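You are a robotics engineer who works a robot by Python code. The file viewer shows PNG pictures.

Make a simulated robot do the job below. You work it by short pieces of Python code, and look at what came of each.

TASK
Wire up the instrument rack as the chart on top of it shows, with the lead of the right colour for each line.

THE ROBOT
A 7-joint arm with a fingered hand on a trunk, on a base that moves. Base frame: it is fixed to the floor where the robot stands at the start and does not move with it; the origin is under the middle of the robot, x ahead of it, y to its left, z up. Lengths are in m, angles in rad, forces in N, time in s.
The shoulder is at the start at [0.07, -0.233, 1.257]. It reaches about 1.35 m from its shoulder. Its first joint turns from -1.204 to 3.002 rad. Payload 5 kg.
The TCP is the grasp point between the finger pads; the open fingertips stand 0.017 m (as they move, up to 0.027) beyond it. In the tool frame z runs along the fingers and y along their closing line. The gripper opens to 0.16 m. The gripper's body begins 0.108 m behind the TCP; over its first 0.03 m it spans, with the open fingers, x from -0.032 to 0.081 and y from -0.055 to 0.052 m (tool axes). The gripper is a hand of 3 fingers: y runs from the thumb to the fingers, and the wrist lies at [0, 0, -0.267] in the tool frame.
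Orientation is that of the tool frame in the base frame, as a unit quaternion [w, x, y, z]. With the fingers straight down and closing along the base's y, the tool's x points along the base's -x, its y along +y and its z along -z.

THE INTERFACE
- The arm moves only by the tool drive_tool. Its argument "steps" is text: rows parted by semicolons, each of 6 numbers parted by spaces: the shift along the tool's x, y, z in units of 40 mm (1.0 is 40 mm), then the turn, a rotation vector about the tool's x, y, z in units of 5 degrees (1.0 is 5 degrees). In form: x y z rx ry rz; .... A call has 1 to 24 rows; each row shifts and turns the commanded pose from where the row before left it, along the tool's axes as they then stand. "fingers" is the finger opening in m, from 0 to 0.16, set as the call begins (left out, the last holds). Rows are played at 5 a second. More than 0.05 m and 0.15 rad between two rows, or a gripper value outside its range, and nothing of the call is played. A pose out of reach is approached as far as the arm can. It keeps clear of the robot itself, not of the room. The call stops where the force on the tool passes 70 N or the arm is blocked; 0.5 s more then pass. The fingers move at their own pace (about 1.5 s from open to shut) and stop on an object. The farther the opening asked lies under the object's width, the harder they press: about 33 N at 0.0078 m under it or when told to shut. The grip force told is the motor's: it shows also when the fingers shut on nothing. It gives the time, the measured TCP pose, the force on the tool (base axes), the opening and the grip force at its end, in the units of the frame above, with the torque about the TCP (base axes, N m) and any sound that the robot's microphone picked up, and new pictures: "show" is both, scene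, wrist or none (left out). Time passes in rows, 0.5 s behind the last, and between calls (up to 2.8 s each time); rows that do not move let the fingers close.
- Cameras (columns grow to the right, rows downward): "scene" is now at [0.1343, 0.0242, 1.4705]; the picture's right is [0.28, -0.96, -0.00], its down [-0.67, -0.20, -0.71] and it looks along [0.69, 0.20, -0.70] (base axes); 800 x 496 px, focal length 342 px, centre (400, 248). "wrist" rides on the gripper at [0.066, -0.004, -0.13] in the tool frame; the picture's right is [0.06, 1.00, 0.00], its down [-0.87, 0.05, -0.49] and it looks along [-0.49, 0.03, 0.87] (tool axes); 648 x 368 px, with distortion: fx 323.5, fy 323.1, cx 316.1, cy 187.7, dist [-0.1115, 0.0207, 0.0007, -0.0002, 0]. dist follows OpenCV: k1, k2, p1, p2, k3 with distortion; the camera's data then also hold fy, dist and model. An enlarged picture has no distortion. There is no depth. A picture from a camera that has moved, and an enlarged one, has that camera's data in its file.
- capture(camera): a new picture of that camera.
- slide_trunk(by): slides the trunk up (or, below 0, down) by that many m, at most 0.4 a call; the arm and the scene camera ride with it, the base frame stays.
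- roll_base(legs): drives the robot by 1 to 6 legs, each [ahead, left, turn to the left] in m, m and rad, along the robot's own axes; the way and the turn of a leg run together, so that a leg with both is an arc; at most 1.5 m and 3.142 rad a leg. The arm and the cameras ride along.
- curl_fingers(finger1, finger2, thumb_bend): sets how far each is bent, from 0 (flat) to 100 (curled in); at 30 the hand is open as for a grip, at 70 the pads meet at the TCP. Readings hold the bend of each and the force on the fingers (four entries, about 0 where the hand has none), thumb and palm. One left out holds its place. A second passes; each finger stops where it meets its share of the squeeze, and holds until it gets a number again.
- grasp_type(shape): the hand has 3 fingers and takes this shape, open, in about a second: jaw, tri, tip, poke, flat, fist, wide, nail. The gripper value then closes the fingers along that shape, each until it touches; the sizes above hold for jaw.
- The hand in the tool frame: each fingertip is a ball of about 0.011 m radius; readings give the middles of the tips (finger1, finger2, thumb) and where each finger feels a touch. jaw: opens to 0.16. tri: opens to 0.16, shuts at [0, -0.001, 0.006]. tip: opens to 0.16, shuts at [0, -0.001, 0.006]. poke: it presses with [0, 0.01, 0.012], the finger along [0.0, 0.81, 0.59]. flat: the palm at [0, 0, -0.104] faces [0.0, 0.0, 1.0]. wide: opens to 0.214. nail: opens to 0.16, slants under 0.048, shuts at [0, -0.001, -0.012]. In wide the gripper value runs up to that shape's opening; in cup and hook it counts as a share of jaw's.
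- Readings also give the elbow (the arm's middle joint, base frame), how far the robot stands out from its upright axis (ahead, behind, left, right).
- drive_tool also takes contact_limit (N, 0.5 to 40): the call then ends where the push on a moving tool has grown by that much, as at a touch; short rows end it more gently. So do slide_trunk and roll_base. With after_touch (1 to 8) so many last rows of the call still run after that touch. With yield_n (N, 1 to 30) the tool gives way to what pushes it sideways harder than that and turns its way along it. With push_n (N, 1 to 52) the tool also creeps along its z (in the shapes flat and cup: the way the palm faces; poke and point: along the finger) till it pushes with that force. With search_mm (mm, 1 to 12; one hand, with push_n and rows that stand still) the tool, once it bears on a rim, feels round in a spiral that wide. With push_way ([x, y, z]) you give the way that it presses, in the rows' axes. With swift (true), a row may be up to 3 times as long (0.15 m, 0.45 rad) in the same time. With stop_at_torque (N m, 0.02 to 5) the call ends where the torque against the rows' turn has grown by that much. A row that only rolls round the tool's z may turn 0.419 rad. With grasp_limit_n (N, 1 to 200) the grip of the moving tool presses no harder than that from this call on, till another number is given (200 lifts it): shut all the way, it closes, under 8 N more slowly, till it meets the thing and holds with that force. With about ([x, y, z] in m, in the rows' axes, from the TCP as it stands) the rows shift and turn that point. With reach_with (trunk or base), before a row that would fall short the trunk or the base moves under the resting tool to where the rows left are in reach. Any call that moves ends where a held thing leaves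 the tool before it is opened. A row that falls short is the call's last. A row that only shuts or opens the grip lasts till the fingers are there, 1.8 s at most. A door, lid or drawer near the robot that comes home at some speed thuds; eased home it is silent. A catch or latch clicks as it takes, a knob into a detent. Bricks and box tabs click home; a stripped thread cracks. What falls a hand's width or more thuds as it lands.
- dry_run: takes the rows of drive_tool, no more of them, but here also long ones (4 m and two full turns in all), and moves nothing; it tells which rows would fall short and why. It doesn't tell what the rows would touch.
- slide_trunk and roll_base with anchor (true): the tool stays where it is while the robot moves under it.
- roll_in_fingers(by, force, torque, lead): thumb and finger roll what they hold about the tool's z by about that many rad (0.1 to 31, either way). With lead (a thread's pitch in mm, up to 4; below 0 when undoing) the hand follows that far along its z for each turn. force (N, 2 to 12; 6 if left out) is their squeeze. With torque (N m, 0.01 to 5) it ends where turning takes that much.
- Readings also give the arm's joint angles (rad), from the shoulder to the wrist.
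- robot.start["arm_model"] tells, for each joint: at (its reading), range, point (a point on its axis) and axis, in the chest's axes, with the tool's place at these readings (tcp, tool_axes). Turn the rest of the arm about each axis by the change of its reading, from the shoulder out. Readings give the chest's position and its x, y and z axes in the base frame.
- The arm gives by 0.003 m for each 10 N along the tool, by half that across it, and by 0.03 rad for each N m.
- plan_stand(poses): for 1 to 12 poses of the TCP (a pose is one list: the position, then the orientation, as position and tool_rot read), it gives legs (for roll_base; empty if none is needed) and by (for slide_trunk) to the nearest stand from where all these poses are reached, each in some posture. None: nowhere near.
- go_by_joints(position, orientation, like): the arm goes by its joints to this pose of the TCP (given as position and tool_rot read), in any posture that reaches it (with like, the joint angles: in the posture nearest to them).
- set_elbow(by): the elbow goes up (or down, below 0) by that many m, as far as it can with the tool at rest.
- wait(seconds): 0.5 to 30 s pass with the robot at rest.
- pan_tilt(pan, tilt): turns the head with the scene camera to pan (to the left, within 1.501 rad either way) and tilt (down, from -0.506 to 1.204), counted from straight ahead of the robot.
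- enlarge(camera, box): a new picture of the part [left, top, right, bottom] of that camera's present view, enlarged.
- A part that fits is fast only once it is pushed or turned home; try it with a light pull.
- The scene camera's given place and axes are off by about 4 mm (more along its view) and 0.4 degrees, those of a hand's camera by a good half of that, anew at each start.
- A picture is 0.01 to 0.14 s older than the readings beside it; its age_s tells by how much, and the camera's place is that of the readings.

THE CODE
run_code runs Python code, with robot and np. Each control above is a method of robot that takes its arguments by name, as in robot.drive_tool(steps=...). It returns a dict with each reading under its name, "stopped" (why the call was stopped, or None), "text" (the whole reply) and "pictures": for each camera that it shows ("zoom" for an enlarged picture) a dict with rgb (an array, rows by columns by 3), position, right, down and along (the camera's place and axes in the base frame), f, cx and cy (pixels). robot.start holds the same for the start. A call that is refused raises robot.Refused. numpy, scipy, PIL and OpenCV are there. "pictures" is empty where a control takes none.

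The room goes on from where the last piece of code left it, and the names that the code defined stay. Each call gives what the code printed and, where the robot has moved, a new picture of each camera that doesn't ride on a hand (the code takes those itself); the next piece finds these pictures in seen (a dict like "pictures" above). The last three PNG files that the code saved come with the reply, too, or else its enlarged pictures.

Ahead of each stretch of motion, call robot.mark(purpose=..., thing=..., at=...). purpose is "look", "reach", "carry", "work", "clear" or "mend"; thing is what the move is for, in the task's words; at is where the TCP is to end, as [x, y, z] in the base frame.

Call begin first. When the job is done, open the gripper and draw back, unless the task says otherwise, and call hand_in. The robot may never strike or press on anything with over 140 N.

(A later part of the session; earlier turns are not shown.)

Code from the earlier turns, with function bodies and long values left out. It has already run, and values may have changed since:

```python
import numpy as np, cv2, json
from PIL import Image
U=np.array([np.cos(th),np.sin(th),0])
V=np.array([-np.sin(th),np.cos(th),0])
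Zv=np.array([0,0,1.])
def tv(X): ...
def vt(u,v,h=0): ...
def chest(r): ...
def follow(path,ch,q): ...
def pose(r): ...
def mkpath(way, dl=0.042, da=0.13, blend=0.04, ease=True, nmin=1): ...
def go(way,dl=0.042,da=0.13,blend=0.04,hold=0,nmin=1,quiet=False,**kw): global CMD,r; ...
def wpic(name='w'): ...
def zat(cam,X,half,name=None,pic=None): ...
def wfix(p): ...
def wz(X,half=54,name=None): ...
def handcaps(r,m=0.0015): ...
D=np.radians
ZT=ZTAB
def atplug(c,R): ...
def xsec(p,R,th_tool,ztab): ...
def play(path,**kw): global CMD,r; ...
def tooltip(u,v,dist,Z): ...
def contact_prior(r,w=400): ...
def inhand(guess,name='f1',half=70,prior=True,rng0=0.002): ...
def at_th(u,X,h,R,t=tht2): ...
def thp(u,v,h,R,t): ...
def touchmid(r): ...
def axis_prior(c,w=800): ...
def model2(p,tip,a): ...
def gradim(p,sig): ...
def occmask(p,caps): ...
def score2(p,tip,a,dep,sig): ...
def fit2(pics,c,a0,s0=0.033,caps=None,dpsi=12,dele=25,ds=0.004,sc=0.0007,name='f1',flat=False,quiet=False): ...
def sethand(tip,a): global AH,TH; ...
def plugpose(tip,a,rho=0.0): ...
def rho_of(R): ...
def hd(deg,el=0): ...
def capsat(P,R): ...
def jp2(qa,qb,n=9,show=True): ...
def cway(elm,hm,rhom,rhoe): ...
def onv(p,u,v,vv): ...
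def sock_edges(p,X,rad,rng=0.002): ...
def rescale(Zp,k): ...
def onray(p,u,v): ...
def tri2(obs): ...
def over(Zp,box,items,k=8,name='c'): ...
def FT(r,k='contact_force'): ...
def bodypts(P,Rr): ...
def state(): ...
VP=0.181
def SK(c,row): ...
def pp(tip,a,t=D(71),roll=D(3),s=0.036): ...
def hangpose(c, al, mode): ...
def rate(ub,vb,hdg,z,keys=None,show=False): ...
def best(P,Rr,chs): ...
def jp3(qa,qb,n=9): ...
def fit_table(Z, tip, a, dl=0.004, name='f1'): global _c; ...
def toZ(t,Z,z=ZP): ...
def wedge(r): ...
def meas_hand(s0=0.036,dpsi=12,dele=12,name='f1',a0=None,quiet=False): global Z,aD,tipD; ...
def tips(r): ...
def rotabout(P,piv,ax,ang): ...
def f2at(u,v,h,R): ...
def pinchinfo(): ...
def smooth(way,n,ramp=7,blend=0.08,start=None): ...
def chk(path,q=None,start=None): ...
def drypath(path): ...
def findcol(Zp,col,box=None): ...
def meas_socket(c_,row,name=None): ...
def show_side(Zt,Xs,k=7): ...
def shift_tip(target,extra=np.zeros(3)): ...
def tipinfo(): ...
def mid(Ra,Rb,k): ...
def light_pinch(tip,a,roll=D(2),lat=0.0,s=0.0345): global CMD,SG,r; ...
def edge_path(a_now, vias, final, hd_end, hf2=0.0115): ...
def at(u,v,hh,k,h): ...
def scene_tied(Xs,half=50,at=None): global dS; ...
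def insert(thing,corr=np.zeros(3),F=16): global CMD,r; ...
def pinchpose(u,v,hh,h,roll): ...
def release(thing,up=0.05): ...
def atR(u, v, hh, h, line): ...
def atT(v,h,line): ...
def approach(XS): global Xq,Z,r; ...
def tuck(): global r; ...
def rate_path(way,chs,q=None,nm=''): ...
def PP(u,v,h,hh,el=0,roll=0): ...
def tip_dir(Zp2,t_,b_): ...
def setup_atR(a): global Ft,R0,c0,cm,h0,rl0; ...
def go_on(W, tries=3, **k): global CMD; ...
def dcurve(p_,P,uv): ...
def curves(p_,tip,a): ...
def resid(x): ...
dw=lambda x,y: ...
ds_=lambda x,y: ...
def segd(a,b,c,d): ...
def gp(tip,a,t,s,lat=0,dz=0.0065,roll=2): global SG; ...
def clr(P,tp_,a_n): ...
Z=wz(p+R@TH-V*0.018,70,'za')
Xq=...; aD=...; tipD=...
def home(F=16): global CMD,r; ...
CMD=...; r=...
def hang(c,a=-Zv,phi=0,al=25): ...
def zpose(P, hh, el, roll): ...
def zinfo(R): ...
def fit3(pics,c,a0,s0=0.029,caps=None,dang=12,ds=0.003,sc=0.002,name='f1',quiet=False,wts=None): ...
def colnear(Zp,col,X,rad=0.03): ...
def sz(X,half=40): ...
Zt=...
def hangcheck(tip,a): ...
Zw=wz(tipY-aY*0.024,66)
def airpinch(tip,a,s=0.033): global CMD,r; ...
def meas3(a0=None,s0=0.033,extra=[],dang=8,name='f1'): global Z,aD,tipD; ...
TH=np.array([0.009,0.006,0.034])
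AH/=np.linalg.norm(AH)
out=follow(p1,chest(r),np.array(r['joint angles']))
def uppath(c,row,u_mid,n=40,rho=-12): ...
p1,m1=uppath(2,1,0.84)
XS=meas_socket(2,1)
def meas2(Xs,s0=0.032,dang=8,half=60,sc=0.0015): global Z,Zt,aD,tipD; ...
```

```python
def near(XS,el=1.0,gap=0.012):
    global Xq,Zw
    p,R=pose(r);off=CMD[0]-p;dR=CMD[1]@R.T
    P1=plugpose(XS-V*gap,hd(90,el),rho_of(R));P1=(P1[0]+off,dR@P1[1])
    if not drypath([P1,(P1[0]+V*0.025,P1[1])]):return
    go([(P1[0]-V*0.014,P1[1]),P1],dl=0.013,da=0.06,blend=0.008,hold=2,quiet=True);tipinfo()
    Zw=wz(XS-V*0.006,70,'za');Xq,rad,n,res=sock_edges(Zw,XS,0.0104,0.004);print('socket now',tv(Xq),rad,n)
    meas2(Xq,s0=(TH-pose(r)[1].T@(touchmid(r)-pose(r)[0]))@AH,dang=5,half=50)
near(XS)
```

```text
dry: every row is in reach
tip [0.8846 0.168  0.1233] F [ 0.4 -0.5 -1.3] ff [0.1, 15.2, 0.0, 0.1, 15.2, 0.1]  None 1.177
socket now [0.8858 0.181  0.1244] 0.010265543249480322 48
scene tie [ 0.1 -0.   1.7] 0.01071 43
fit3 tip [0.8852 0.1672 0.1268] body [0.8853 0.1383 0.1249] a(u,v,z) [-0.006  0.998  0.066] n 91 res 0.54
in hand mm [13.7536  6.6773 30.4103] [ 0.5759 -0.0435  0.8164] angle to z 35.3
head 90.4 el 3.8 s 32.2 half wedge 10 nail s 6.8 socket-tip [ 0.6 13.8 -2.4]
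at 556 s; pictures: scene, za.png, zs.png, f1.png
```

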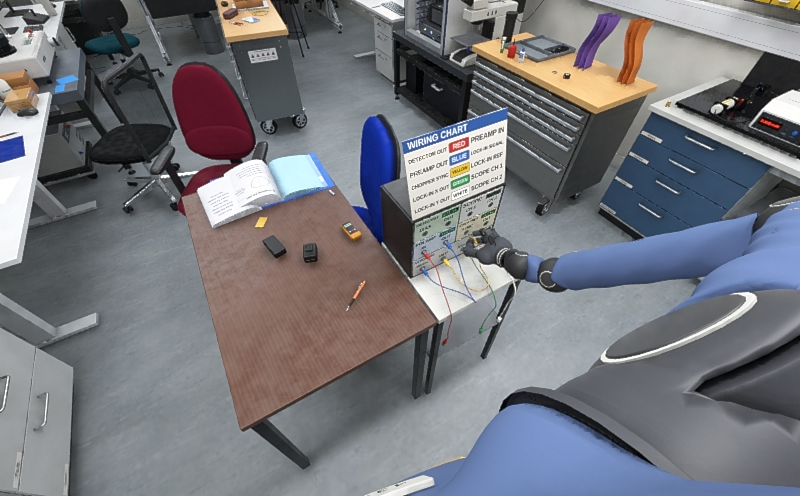

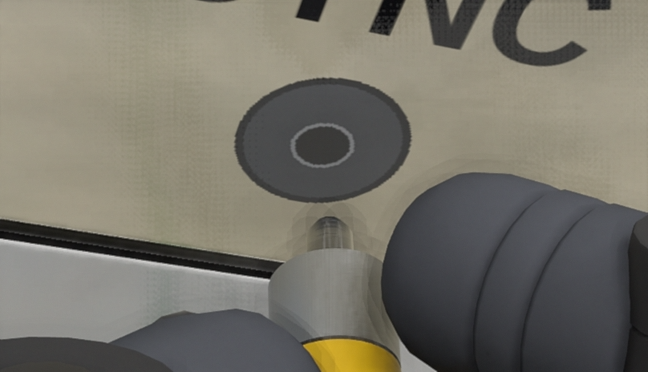

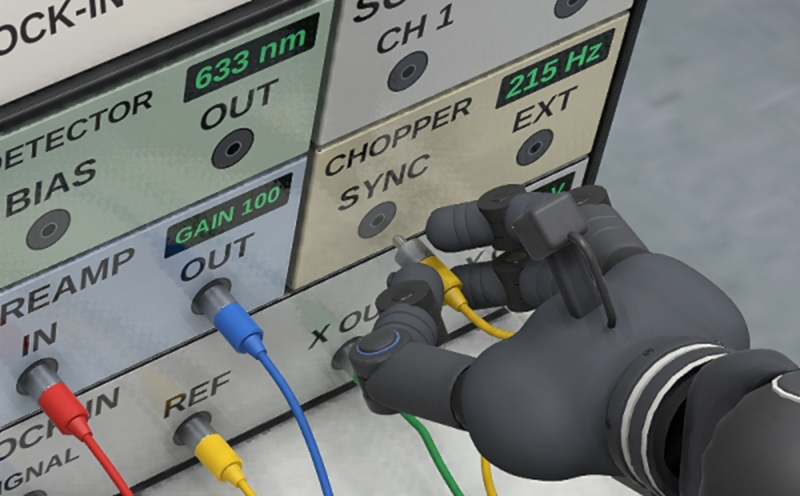

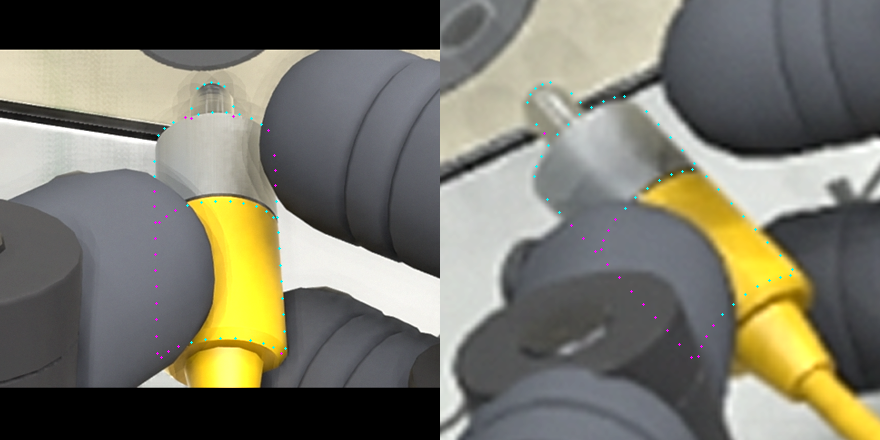

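```python
def insert2(thing,Xq,el=1.0):
    global r,CMD
    p,R=pose(r);off=CMD[0]-p;tip=p+R@TH;a=R@AH;d=tv(Xq)-tv(tip);gap=d[1]
    ax=np.cross(a,hd(90,el));ang=np.arcsin(np.linalg.norm(ax));P0,R0=rotabout(CMD,tip+off,ax/np.linalg.norm(ax),ang) if ang>D(1) else CMD
    P0=P0+U*d[0]+Zv*d[2];assert np.hypot(d[0],d[2])<0.006 and ang<D(8)
    robot.mark(purpose='work',thing=thing,at=[float(x) for x in P0+V*(gap+0.009)])
    go([(P0+V*max(0.002,gap-0.008),R0),(P0+V*(gap+0.0075),R0)],dl=0.004,da=0.03,blend=0,contact_limit=5,quiet=True);tipinfo()
    if r.get('heard')!='snap':
        p,R=pose(r)
        if tv(p+R@TH)[1]<VP+0.001:print('not in the hole');return False
    return home()
tuck();ok=insert2('yellow plug into CHOPPER SYNC',Xq);print(ok)
Zt=scene_tied(SK(3,1),50,at=Xq); show_side(Zt,Xq,k=7)
```

```text
[[0.0154, 0.0045, 0.0004], [-0.0146, 0.018, 0.0094], [-0.0003, -0.0067, 0.0016]] [0.0, 14.3, 0.1, 0.1, 16.6, 0.0]
tip [0.8858 0.1832 0.1256] F [-0.7 -0.1  1.6] ff [0.1, 14.3, 0.0, 0.0, 17.5, 0.1]  stopped in row 7: the force on the tool changed by as much as was asked; the commanded pose now lies on the row's line, as far along as the tool got 1.177
tip [0.8864 0.1905 0.1247] F [ -0.9 -14.3   1.7] ff [0.1, 16.3, 0.1, 0.0, 21.5, 0.0] snap None 1.177
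tip [0.8855 0.1884 0.1265] F [-0.1  6.9  0.5] ff [0.0, 12.7, 0.0, 0.0, 16.3, 0.1]  None 1.177
True
scene tie [-0.1  0.  -0.6] 0.01075 25
at 561 s; pictures: scene, zs.png, c.png
```

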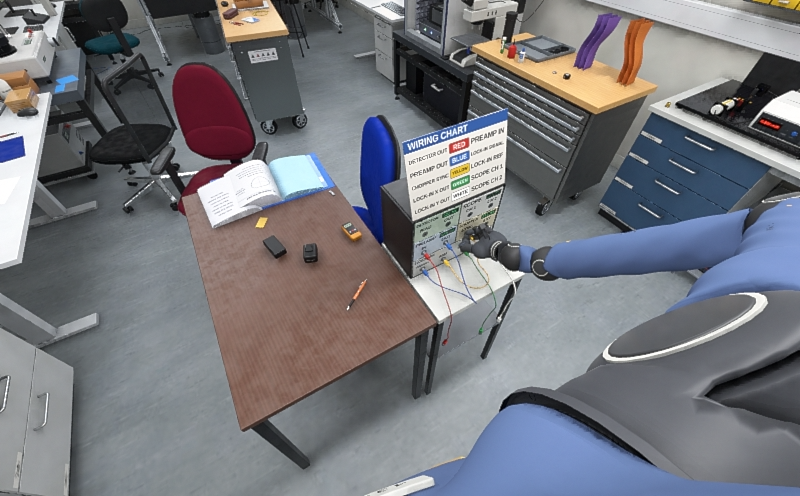

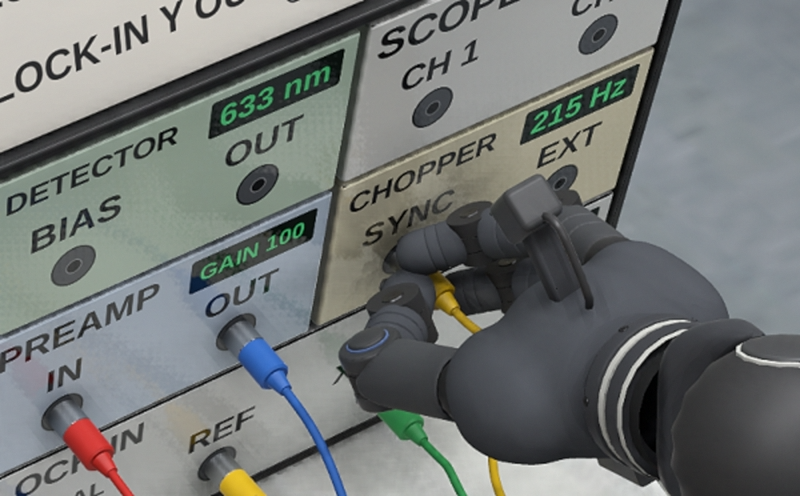

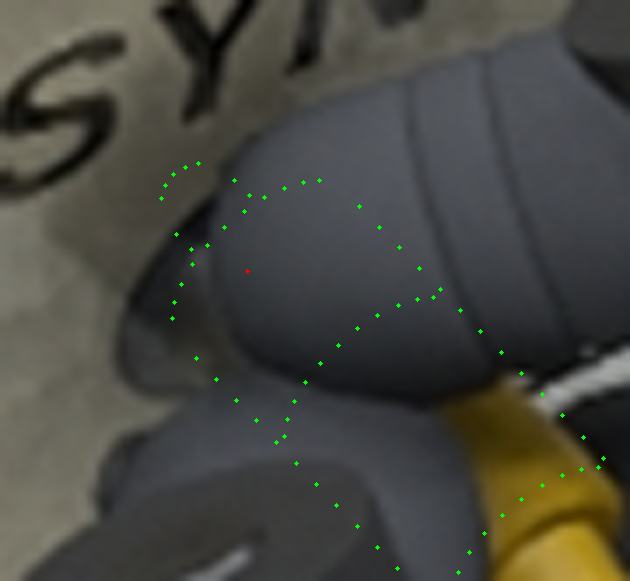

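```python
Zt=sz(vt(0.69,-0.02,-0.18),40);x,y=colnear(Zt,'r',vt(0.69,-0.02,-0.18),0.04);cR=onv(Zt,x,y,-0.015);print(tv(cR))
def downpath(cX,phi,n=36,back=0.05):
    H=hang(cX-V*back+Zv*0.008,phi=phi);zi=zinfo(H[1]);ro=zi[2]-360;t=tv(CMD[0]);e=tv(H[0]);z0=zinfo(CMD[1])
    way=[zpose(vt(0.7*t[0]+0.3*e[0],-0.065,t[2]-0.01),90,-34,-45),zpose(vt(0.25*t[0]+0.75*e[0],-0.15,0.45*t[2]+0.55*e[2]),(90+zi[0])/2,-50,(ro-45)/2-15),(H[0]-V*0.025+Zv*0.06,H[1]),H]
    return smooth(way,n,ramp=5,blend=0.04)
release('yellow plug in CHOPPER SYNC',up=0.045)
p1,m1=downpath(cR,0);print(m1);chk(p1)
if m1<1 and drypath(p1):
    robot.mark(purpose='reach',thing='free red plug',at=[float(x) for x in hang(cR,phi=0)[0]])
    play(p1[:18],fingers=0.036);play(p1[18:]+[p1[-1]]*2);w=wpic('w');print(tv(pose(r)[0]),CMD[0]-pose(r)[0])
```

```text
[ 0.6912 -0.015  -0.1858]
{'time': 564.9, 'stopped': None, 'position': [1.2506, -0.3073, 0.9128], 'tool_rot': [-0.175, 0.707, 0.522, 0.444], 'contact_force': [-0.2, -0.5, -0.9], 'wrist_torque': [-0.01, 0.01, 0.01], 'width': 0.0316, 'finger_force': 0.1, 'fingertips': [[0.0153, 0.0265, 0.0063], [-0.015, 0.0266, 0.0062], [-0.0002, -0.0274, 0.0047]], 'finger forces': [0.0, 0.1, 0.1, 0.0, 0.0, 0.1], 'joint angles': [0.297, 1.414, -1.237, 1.831, 0.422, -0.499, 2.752], 'robot x, y, heading': [0.3857, -0.6676, 1.177], 'trunk travel left (down, up)': [-0.931, 0.009]}
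EXTRA {"joints allow a turn about the tool's z of": [0.175, -5.76]}
0.7826298466848676
  max err 0.0000 min marg 0.26 end q [ 0.16  1.01 -1.22  1.53 -0.03 -0.49 -0.65]
  dry: every row is in reach
{'time': 568.9, 'stopped': None, 'position': [1.0684, -0.4723, 0.7753], 'tool_rot': [0.111, -0.014, 0.924, 0.365], 'contact_force': [0.5, -0.3, -0.1], 'wrist_torque': [0.01, -0.01, -0.03], 'width': 0.0362, 'finger_force': 0.0, 'fingertips': [[0.0153, 0.028, 0.0056], [-0.0144, 0.0292, 0.0064], [-0.001, -0.0306, 0.0053]], 'finger forces': [0.0, 0.0, 0.0, 0.0, 0.0, 0.1], 'joint angles': [0.161, 1.388, -1.501, 1.89, 0.585, -0.346, 0.895], 'robot x, y, heading': [0.3857, -0.6676, 1.177], 'trunk travel left (down, up)': [-0.931, 0.009]}
EXTRA {"joints allow a turn about the tool's z of": [2.094, -3.84]}
{'time': 573.5, 'stopped': None, 'position': [1.0216, -0.398, 0.5613], 'tool_rot': [-0.2, 0.718, -0.662, -0.082], 'contact_force': [-0.4, 0.6, 0.3], 'wrist_torque': [-0.01, -0.01, -0.01], 'width': 0.0362, 'finger_force': 0.0, 'fingertips': [[0.0153, 0.028, 0.0056], [-0.0144, 0.0292, 0.0064], [-0.001, -0.0306, 0.0053]], 'finger forces': [0.0, 0.0, 0.0, 0.1, 0.0, 0.0], 'joint angles': [0.414, 1.031, -1.607, 1.531, 0.063, -0.489, -0.485], 'robot x, y, heading': [0.3857, -0.6676, 1.177], 'trunk travel left (down, up)': [-0.931, 0.009]}
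EXTRA {'mean force': [0.06, -0.06, -0.04], "joints allow a turn about the tool's z of": [5.236, -2.967]}
[ 0.6938 -0.0744 -0.1782] [0.001  0.0003 0.0024]
at 574 s; pictures: scene, w.png
```

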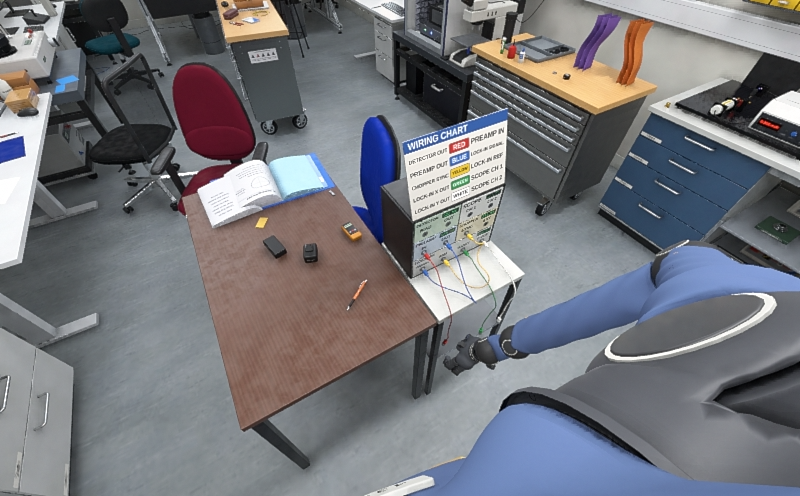

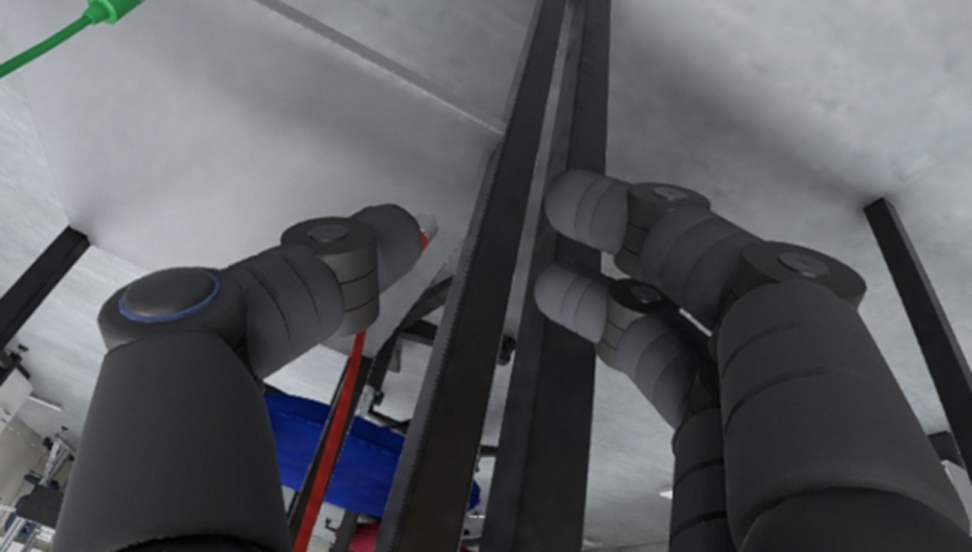

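```python
Wn=wfix(w);Zt=sz(cR,40);x,y=colnear(Zt,'r',cR,0.04)
X,res=tri2([(Wn,411/1.5,241/1.5),(Zt,x,y)]);print(tv(X),res)
Zw=wz(X+Zv*0.0,70,'za');Image.fromarray(np.clip(Zw['rgb']*1.6,0,255).astype(np.uint8)).save('za.png');Image.fromarray(Zt['rgb']).save('zs.png')
tipR,aR=fit3([Zw,Zt],X,-Zv,s0=0.029,caps=handcaps(r,-0.001),dang=25,ds=0.004,sc=0.003)
print('legs',[tv(onv(Wn,x_/1.5,y_/1.5,0.0)).round(3) for x_,y_ in ((470,300),(500,300),(520,300),(597,300))])
```

```text
[ 0.7059 -0.0002 -0.2313] [np.float64(1.4422089849352115), np.float64(1.4422089849349395)]
fit3 tip [ 0.699   0.0026 -0.2559] body [ 0.7051 -0.0004 -0.2277] a(u,v,z) [-0.212  0.103 -0.972] n 96 res 0.44
legs [array([ 0.669,  0.   , -0.216]), array([ 0.654,  0.   , -0.224]), array([ 0.644,  0.   , -0.229]), array([ 0.598,  0.   , -0.253])]
at 574 s; pictures: za.png, zs.png, f1.png
```

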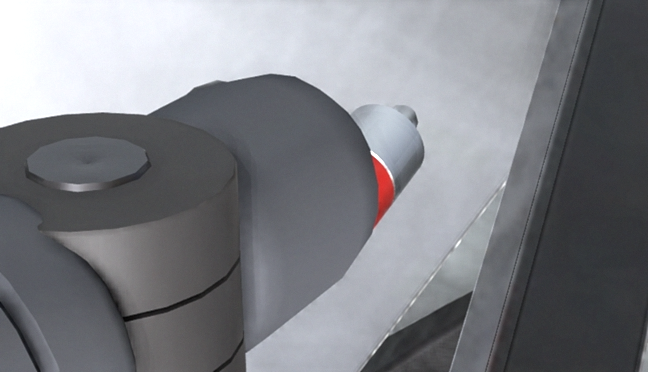

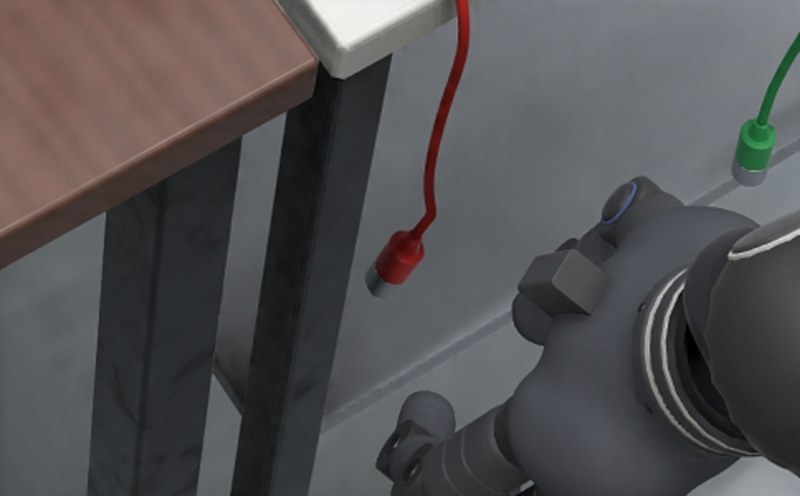

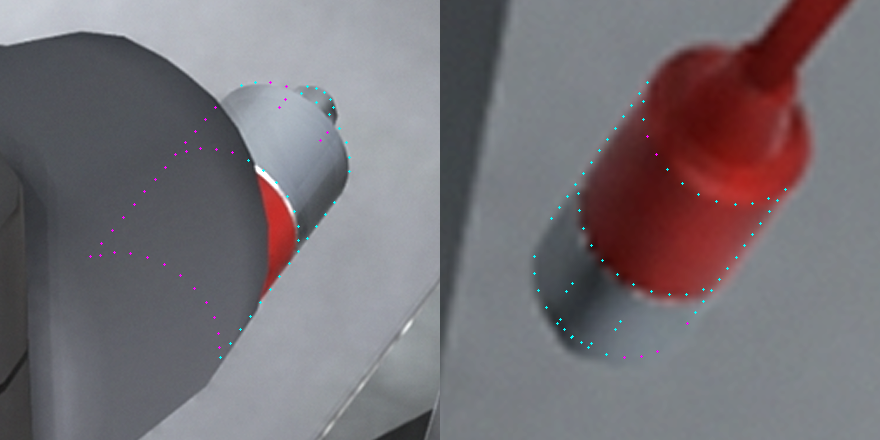

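```python
def vline(o1,o2):
    A=[];b=[]
    for p_,x,y in (o1,o2):
        d=onray(p_,x,y)[:2];n=np.array([-d[1],d[0]])/np.linalg.norm(d);A.append(n);b.append(n@p_['position'][:2])
    return tv(np.r_[np.linalg.solve(A,b),ZT])[:2]
print('front right',vline((Zw,505,300),(Zt,352,280)),'front left',vline((Zw,648,300),(Zt,310,280)),vline((Wn,508/1.5,300/1.5),(Zt,310,280)))
def boxd(P,lo,hi):
    return np.linalg.norm(np.maximum(np.maximum(np.array(lo)-P,P-np.array(hi)),0),axis=-1)
def legclr(Pz,lo,hi):
    o_=[]
    for a_,b_,c_ in capsat(*Pz):o_.append(boxd(np.array([tv(a_+(b_-a_)*t) for t in np.linspace(0,1,9)]),lo,hi).min()-c_)
    return np.round(np.array(o_)*1e3).astype(int)
for phi in (0,-15,-30):
    H=hang(tipR-aR*0.033,aR,phi=phi,al=23);print(phi,legclr(H,(0.65,0.0,-1),(0.68,0.03,0)),'shelf',boxd(bodypts(*H),(0.0,-0.006,-0.03),(1.03,0.5,0)).min().round(3),zinfo(H[1]));chk(mkpath([CMD,H],0.03,0.1))
```

```text
front right [ 0.6764 -0.0063] front left [ 0.6538 -0.0075] [ 0.6535 -0.0078]
0 [19 32 54 -5  8 31 44 55 57 75] shelf 0.051 [111.1 -58.8 178.7]
  max err 0.0000 min marg 1.01 end q [ 0.33  0.93 -1.42  1.23  0.04 -0.1  -0.47]
-15 [25 39 64  2 20 45 42 52 55 76] shelf 0.043 [121.1 -56.6 173.6]
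  max err 0.0000 min marg 1.00 end q [ 0.35  0.93 -1.44  1.17  0.02  0.06 -0.7 ]
-30 [30 45 72  9 29 55 38 47 51 74] shelf 0.036 [131.1 -55.  168. ]
  max err 0.0000 min marg 1.00 end q [ 0.37  0.92 -1.44  1.1  -0.03  0.21 -0.94]
at 574 s; pictures: none, as the robot has not moved
```

```python
def goin(tip,a,phi,al=23,s=0.0325):
    global Zw,tipH,aH
    H=hang(tip-a*s,a,phi=phi,al=al);off=CMD[0]-pose(r)[0];eo=-V*np.cos(D(phi))-U*np.sin(D(phi));eo-=(eo@a)*a;eo/=np.linalg.norm(eo)
    way=[(H[0]+off+eo*0.04-a*0.006,H[1]),(H[0]+off+eo*0.015,H[1]),(H[0]+off,H[1])]
    if not drypath(mkpath([CMD]+way,0.018,0.1,0.01)):return
    go(way,dl=0.016,da=0.1,blend=0.01,hold=2,fingers=0.024,quiet=True);print(r['stopped'],FT(r),r['finger forces'])
    Zw=wz(tip-a*0.024,66);tipH,aH=fit3([Zw],tip-a*0.029,a,caps=handcaps(r,-0.001),dang=8,ds=0.003,sc=0.0025);hangcheck(tipH,aH)
goin(tipR,aR,-30);w=wpic('w')
```

```text
dry: every row is in reach
None [ 0.5 -0.5 -0.1] [0.0, 0.1, 0.0, 0.0, 0.1, 0.1]
fit3 tip [ 0.7014  0.0045 -0.2568] body [ 0.7077  0.0019 -0.2286] a(u,v,z) [-0.218  0.089 -0.972] n 60 res 0.42
pinch mid: s 33.7 along-line 4.0 across -0.3 | tip dist 48.4
at 576 s; pictures: scene, f1.png, w.png
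```

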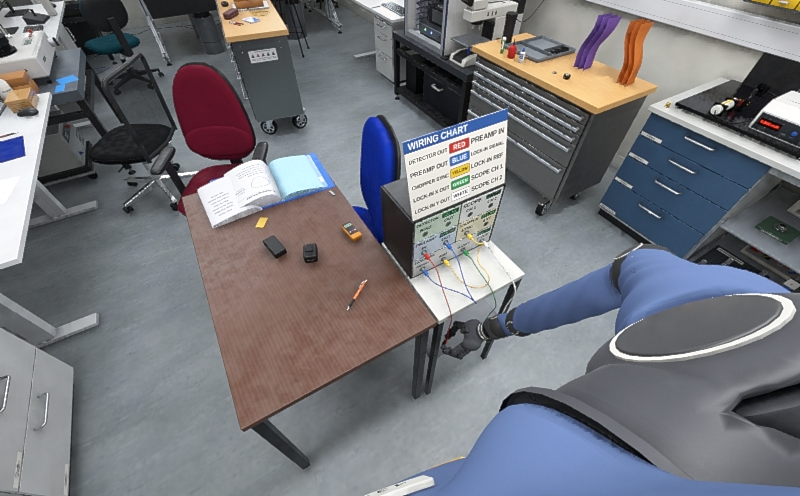

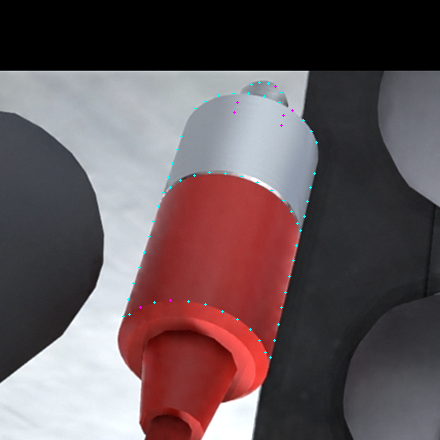

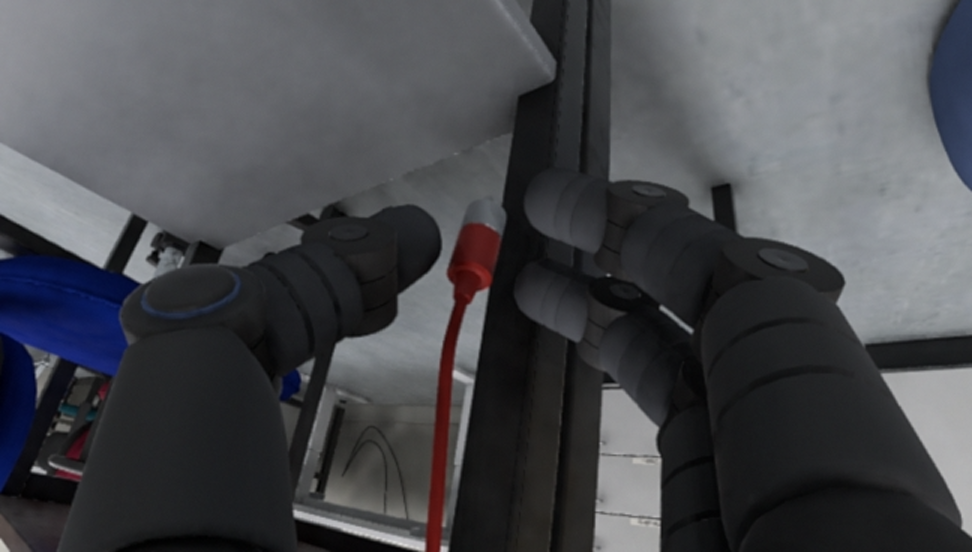

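```python
ok=airpinch(tipH,aH,s=0.0328);print(ok)
if ok:meas3(aH,dang=12)
w=wpic('w')
```

```text
pinch mid: s 34.7 along-line 0.4 across 0.4 | tip dist 37.2
bend [65.0, 68.0, 70.0] f2 [ 0.6936 -0.0023 -0.2242] th [ 0.7205  0.0092 -0.2276] forces [0.1, 12.8, 0.1, 0.1, 12.6, 0.1] [-0.2 -0.3 -1. ]
  touches [None, array([ 0.7006,  0.0002, -0.2243]), array([ 0.7127,  0.0049, -0.2264])]
  wedge 6  touch dist 0.0132 tip dist 0.0295
bend [65.0, 65.0, 70.0] f2 [ 0.6899 -0.0071 -0.2255] th [ 0.7191  0.002  -0.2241] forces [0.0, 14.6, 0.1, 0.0, 14.7, 0.0] [-0.  -0.4 -0.1]
  touches [None, array([ 0.696 , -0.0051, -0.2238]), array([ 0.711 ,  0.0006, -0.2259])]
  wedge 4  touch dist 0.0162 tip dist 0.0307
True
fit3 tip [ 0.705   0.0067 -0.2549] body [ 0.704  -0.0013 -0.227 ] a(u,v,z) [ 0.035  0.276 -0.961] n 33 res 0.53
in hand mm [ 5.638   2.243  33.6447] [ 0.4345 -0.1196  0.8927] angle to z 26.8
s 31.4 half wedge 4 nail s 8.4
at 579 s; pictures: scene, f1.png, w.png
```

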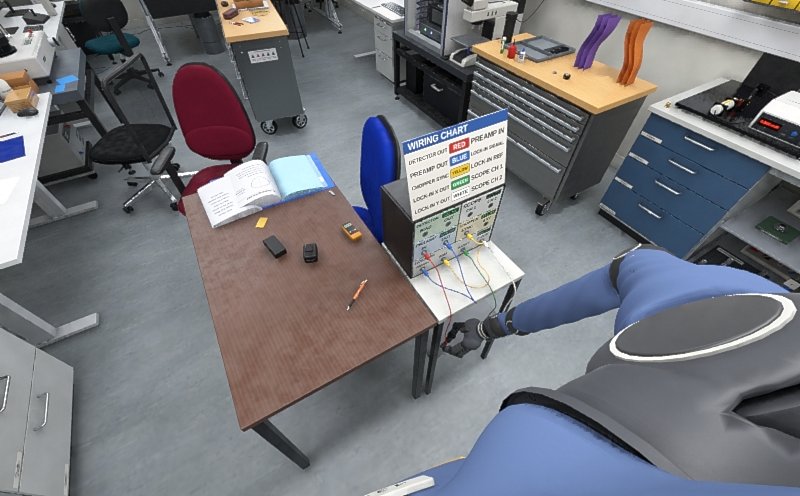

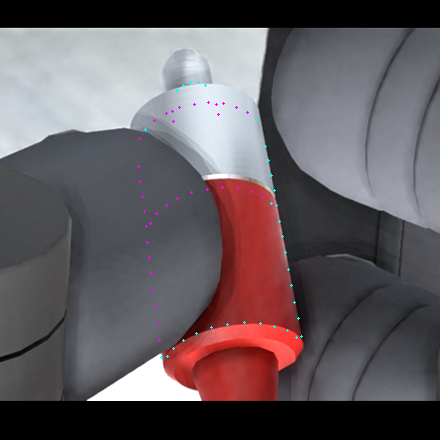

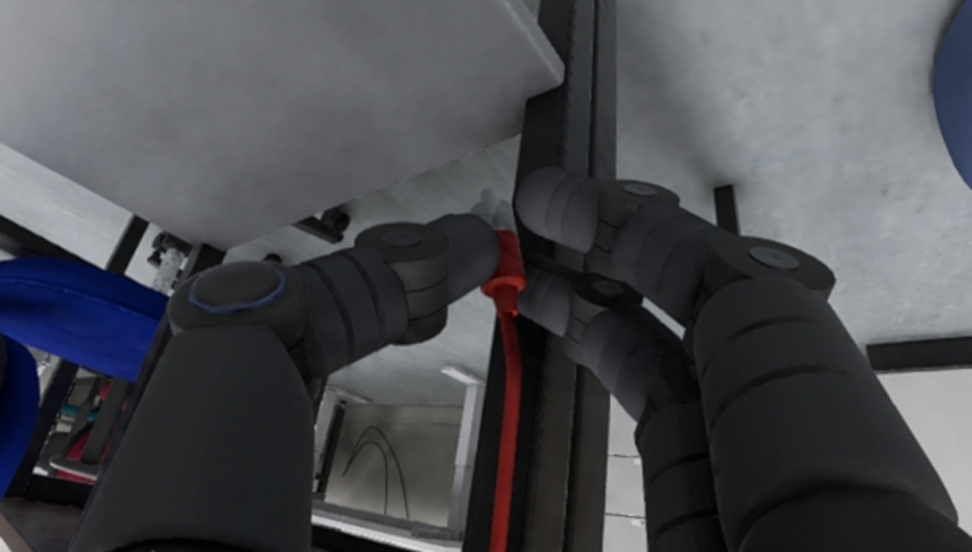

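```python
TH=TH+AH*0.003
p1,m1=uppath(1,2,0.745,n=42);print(m1);chk(p1)
print([int(legclr(P,(0.65,-0.008,-1),(0.678,0.02,0)).min()) for P in p1[:10]])
def lift(p1,thing):
    robot.mark(purpose='carry',thing=thing,at=[float(x) for x in p1[-1][0]]);n=len(p1)//2+1
    play(p1[:n]);print(FT(r))
    if not r['stopped'] and r['finger forces'][1]>8 and np.linalg.norm(r['contact_force'])<4:
        play(p1[n:]+[p1[-1]]*2);tipinfo();return not r['stopped']
if m1<1 and drypath(p1):
    ok=lift(p1,'red plug to DETECTOR OUT');w=wpic('w')
    if ok:XS=meas_socket(1,2);meas2(XS,s0=0.034,dang=10)
```

```text
0.7599628377441322
  max err 0.0000 min marg 0.22 end q [-0.15  1.33 -0.73  1.97  0.5  -0.49  2.79]
[2, 3, 6, 12, 21, 32, 46, 59, 69, 75]
  dry: every row is in reach
{'time': 583.8, 'stopped': None, 'position': [1.0647, -0.4587, 0.7758], 'tool_rot': [0.03, 0.025, 0.899, 0.437], 'contact_force': [-0.6, 0.2, 0.1], 'wrist_torque': [0.0, -0.02, 0.0], 'width': 0.0161, 'finger_force': 14.5, 'fingertips': [[0.015, 0.0203, 0.0072], [-0.0147, 0.0181, 0.0091], [0.0002, -0.0067, 0.0011]], 'finger forces': [0.1, 14.4, 0.0, 0.0, 14.6, 0.0], 'joint angles': [0.009, 1.363, -1.346, 1.805, 0.625, -0.098, 1.042], 'robot x, y, heading': [0.3857, -0.6676, 1.177], 'trunk travel left (down, up)': [-0.931, 0.009]}
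EXTRA {'touch': [None, [-0.012, 0.0129, 0.007], [-0.0035, -0.0004, 0.0045]], "joints allow a turn about the tool's z of": [1.92, -4.014]}
[-0.6 -0.   0.1]
{'time': 588.6, 'stopped': None, 'position': [1.1733, -0.274, 0.9622], 'tool_rot': [-0.285, 0.73, 0.432, 0.447], 'contact_force': [-0.1, -0.8, -0.9], 'wrist_torque': [0.03, 0.0, -0.02], 'width': 0.0161, 'finger_force': 14.5, 'fingertips': [[0.015, 0.0203, 0.0072], [-0.0147, 0.0181, 0.0091], [0.0002, -0.0067, 0.0011]], 'finger forces': [0.1, 14.5, 0.0, 0.0, 14.4, 0.0], 'joint angles': [0.155, 1.386, -1.11, 1.963, 0.595, -0.51, 2.829], 'robot x, y, heading': [0.3857, -0.6676, 1.177], 'trunk travel left (down, up)': [-0.931, 0.009]}
EXTRA {'mean force': [-0.22, -0.34, -0.53], 'touch': [None, [-0.0116, 0.0119, 0.0052], [-0.0035, -0.0002, 0.0029]], "joints allow a turn about the tool's z of": [0.175, -5.76]}
tip [0.7978 0.1305 0.213 ] F [ 0.2 -0.8 -0.9] ff [0.1, 14.5, 0.0, 0.0, 14.4, 0.0]  None 1.177
socket (1, 2) [0.7963 0.181  0.2125] rad 0.01035 n 48 vs grid mm [ 0.3 -0.  -1.3]
scene tie [ 0.7 -0.3 -2.2] 0.01071 46
fit3 tip [0.7978 0.1259 0.2182] body [0.7975 0.097  0.2158] a(u,v,z) [0.007 0.997 0.083] n 85 res 0.45
in hand mm [ 9.6397  2.2584 29.9997] [ 0.5053 -0.1165  0.855 ] angle to z 31.2
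head 89.6 el 4.7 s 31.3 half wedge 8 nail s 5.6 socket-tip [-1.5 55.1 -5.7]
at 589 s; pictures: scene, w.png, zs.png, f1.png
```

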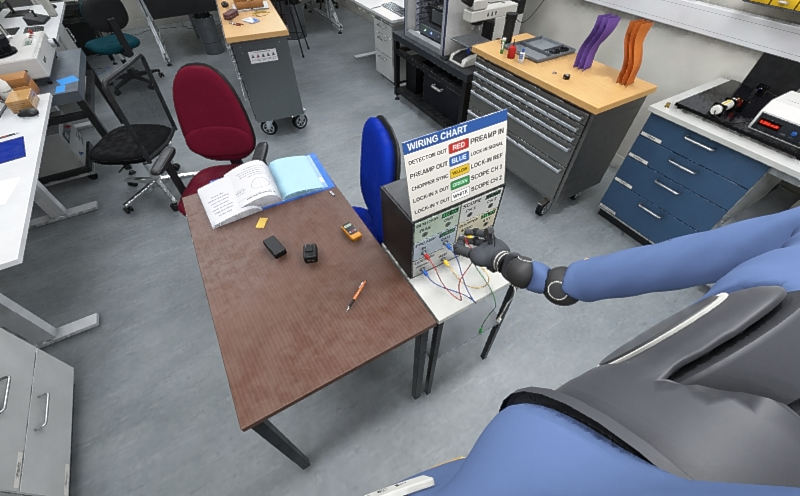

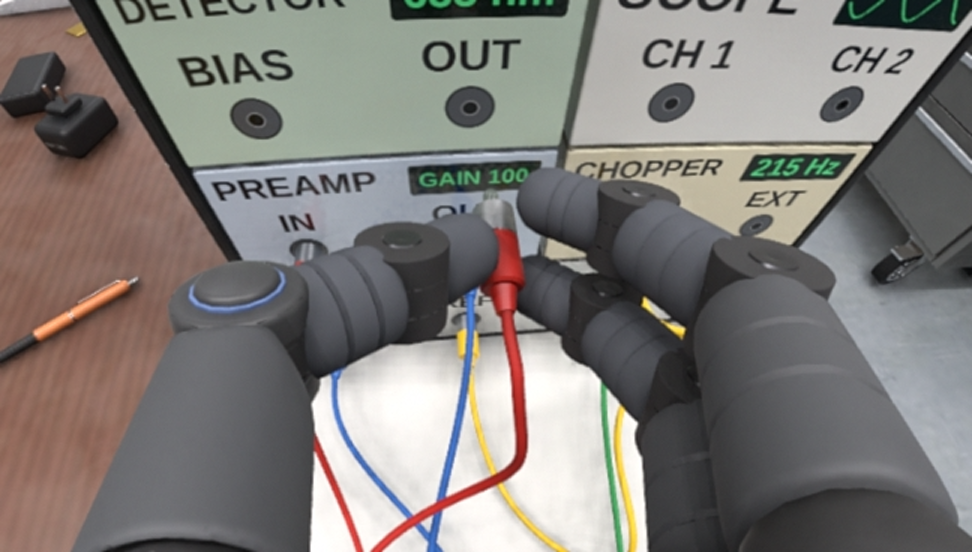

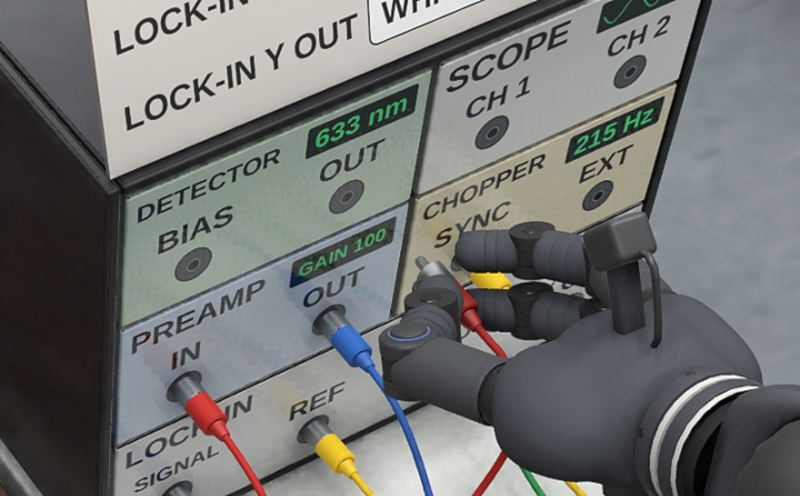

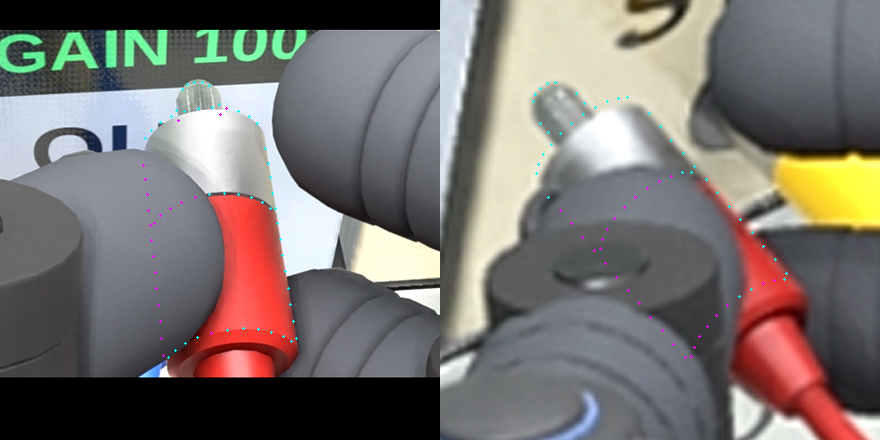

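```python
near(XS,el=2)
```

```text
dry: every row is in reach
tip [0.7967 0.1687 0.214 ] F [ 0.1  0.4 -0.2] ff [0.0, 14.5, 0.0, 0.0, 14.4, 0.0]  None 1.177
socket now [0.7972 0.181  0.2135] 0.01032998608083864 48
scene tie [ 1.  -0.4  0.6] 0.01071 46
fit3 tip [0.7979 0.1678 0.2147] body [0.7982 0.139  0.2116] a(u,v,z) [-0.007  0.994  0.108] n 85 res 0.58
in hand mm [ 9.9039  3.5677 28.9713] [ 0.5676 -0.1241  0.8139] angle to z 35.5
head 90.4 el 6.2 s 30.1 half wedge 5 nail s 3.8 socket-tip [-0.8 13.2 -1.2]
at 590 s; pictures: scene, za.png, zs.png, f1.png
```

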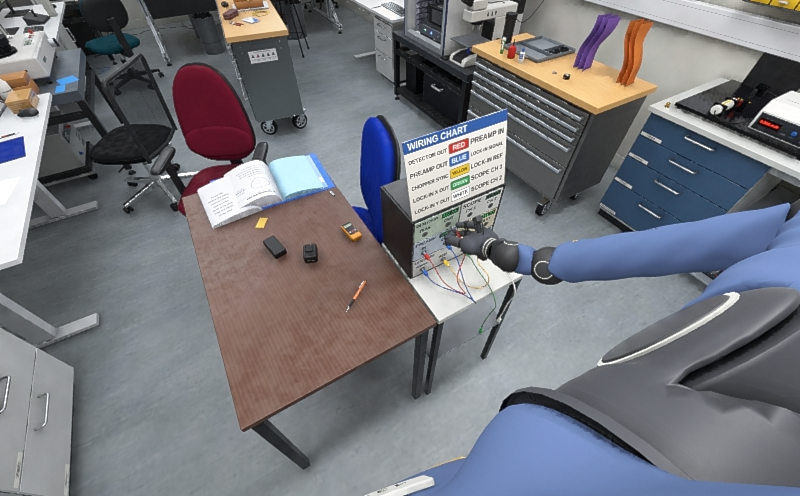

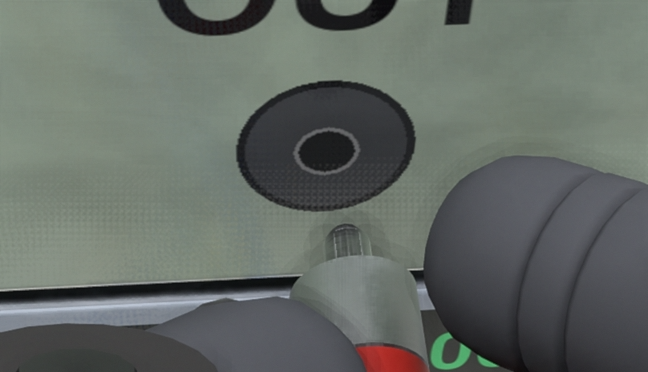

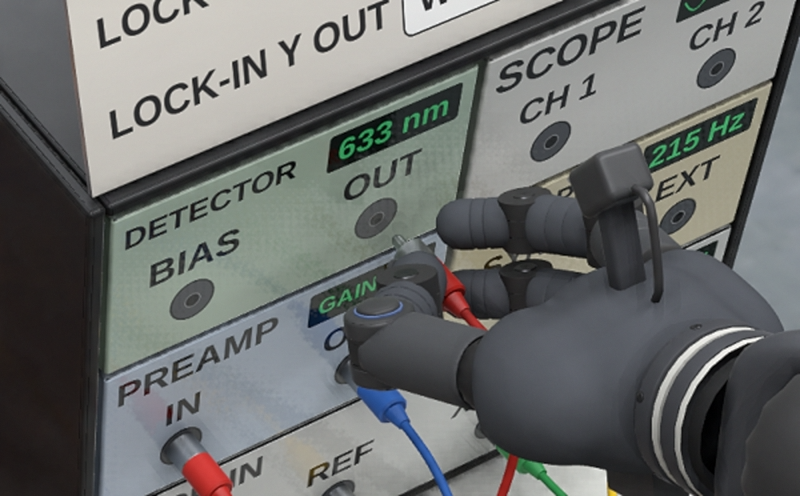

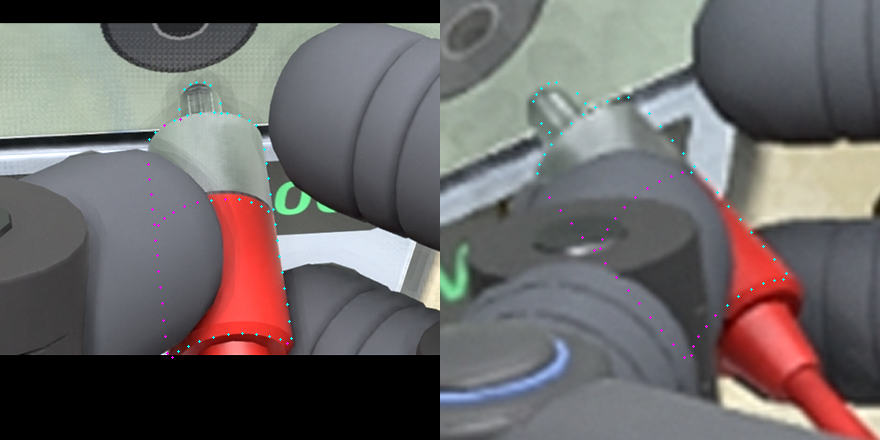

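```python
tuck();ok=insert2('red plug into DETECTOR OUT',Xq,el=2.5);print(ok)
Zt=scene_tied(SK(0,2),50,at=Xq); show_side(Zt,Xq,k=7)
```

```text
[[0.0152, 0.0049, 0.0005], [-0.0147, 0.0181, 0.0091], [0.0002, -0.0067, 0.0011]] [0.0, 14.0, 0.0, 0.0, 16.6, 0.0]
tip [0.7955 0.1832 0.2141] F [-0.8  0.2  0.8] ff [0.0, 14.1, 0.0, 0.0, 17.6, 0.0]  stopped in row 8: the force on the tool changed by as much as was asked; the commanded pose now lies on the row's line, as far along as the tool got 1.177
tip [0.794  0.1862 0.2118] F [ -1.8 -13.4   2.4] ff [0.0, 15.3, 0.0, 0.0, 21.6, 0.0]  None 1.177
no snap
False
scene tie [-0.8  0.3  0.3] 0.01068 48
at 595 s; pictures: scene, zs.png, c.png
```

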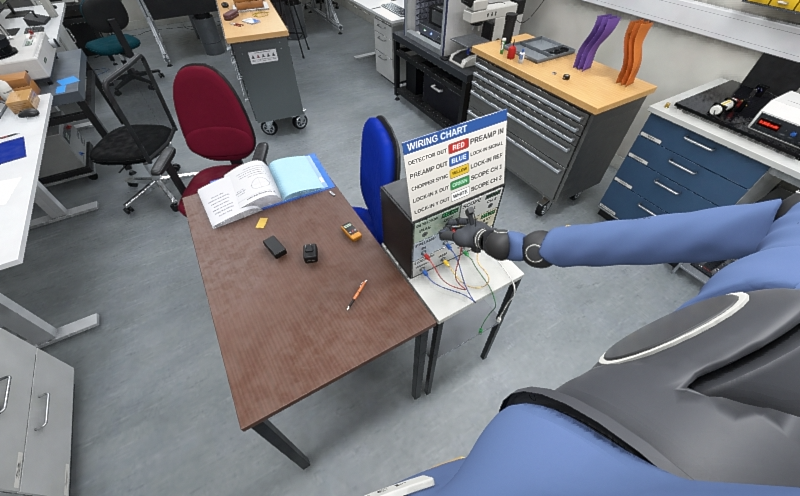

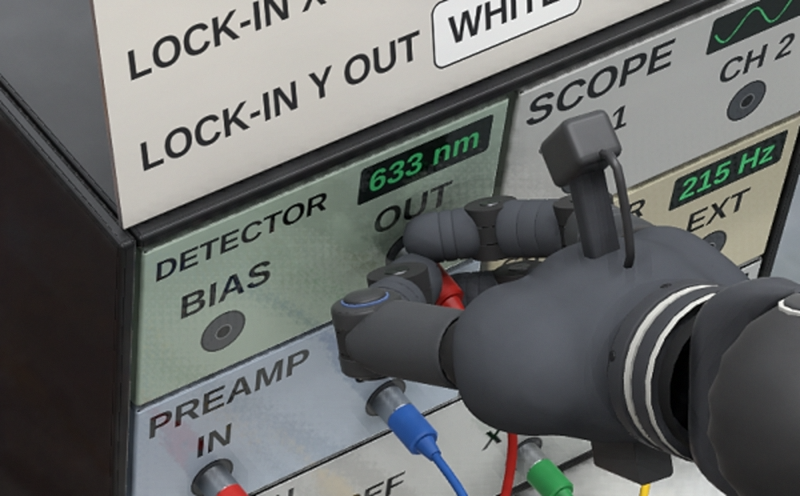

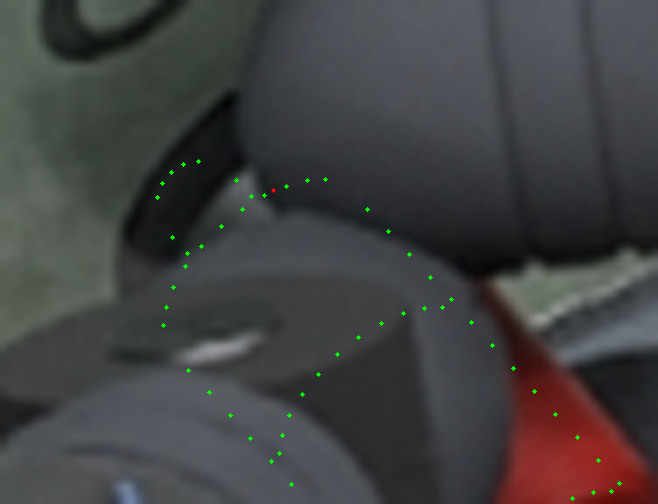

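```python
F=tips(r);print('touch mid',tv(touchmid(r)),'ball mid',tv((F[1]+F[2])/2),'socket',tv(Xq),r['touch'],r['fingertips'],r['joint angles'],r['wrist_torque'])
p,R=pose(r);print('axis pt',tv(p+R@(TH-AH*0.031)),(R@AH)@np.column_stack([U,V,Zv]))
Z=wz(Xq-V*0.025,80,'za');over(Z,(0,0,648,372),[(model2(Z,Xq+V*0.005,V)[0],(0,255,255))],k=1,name='d')
over(Zt,(350,200,520,340),[(model2(Zt,Xq+V*0.005,V)[0],(0,255,255))],k=5,name='c')
```

```text
touch mid [0.7939 0.1562 0.2111] ball mid [0.7932 0.1565 0.2105] socket [0.7972 0.181  0.2135] [None, [-0.0118, 0.0129, 0.0054], [-0.0017, 0.0015, 0.0031]] [[0.0152, 0.0049, 0.0005], [-0.0144, 0.0188, 0.0094], [0.0001, -0.0059, 0.0001]] [0.278, 1.337, -1.026, 1.906, 0.23, -0.569, 2.972] [-0.01, -0.02, -0.09]
axis pt [0.794  0.1552 0.2106] [0.0003 0.9992 0.0392]
at 595 s; pictures: za.png, d.png, c.png
```

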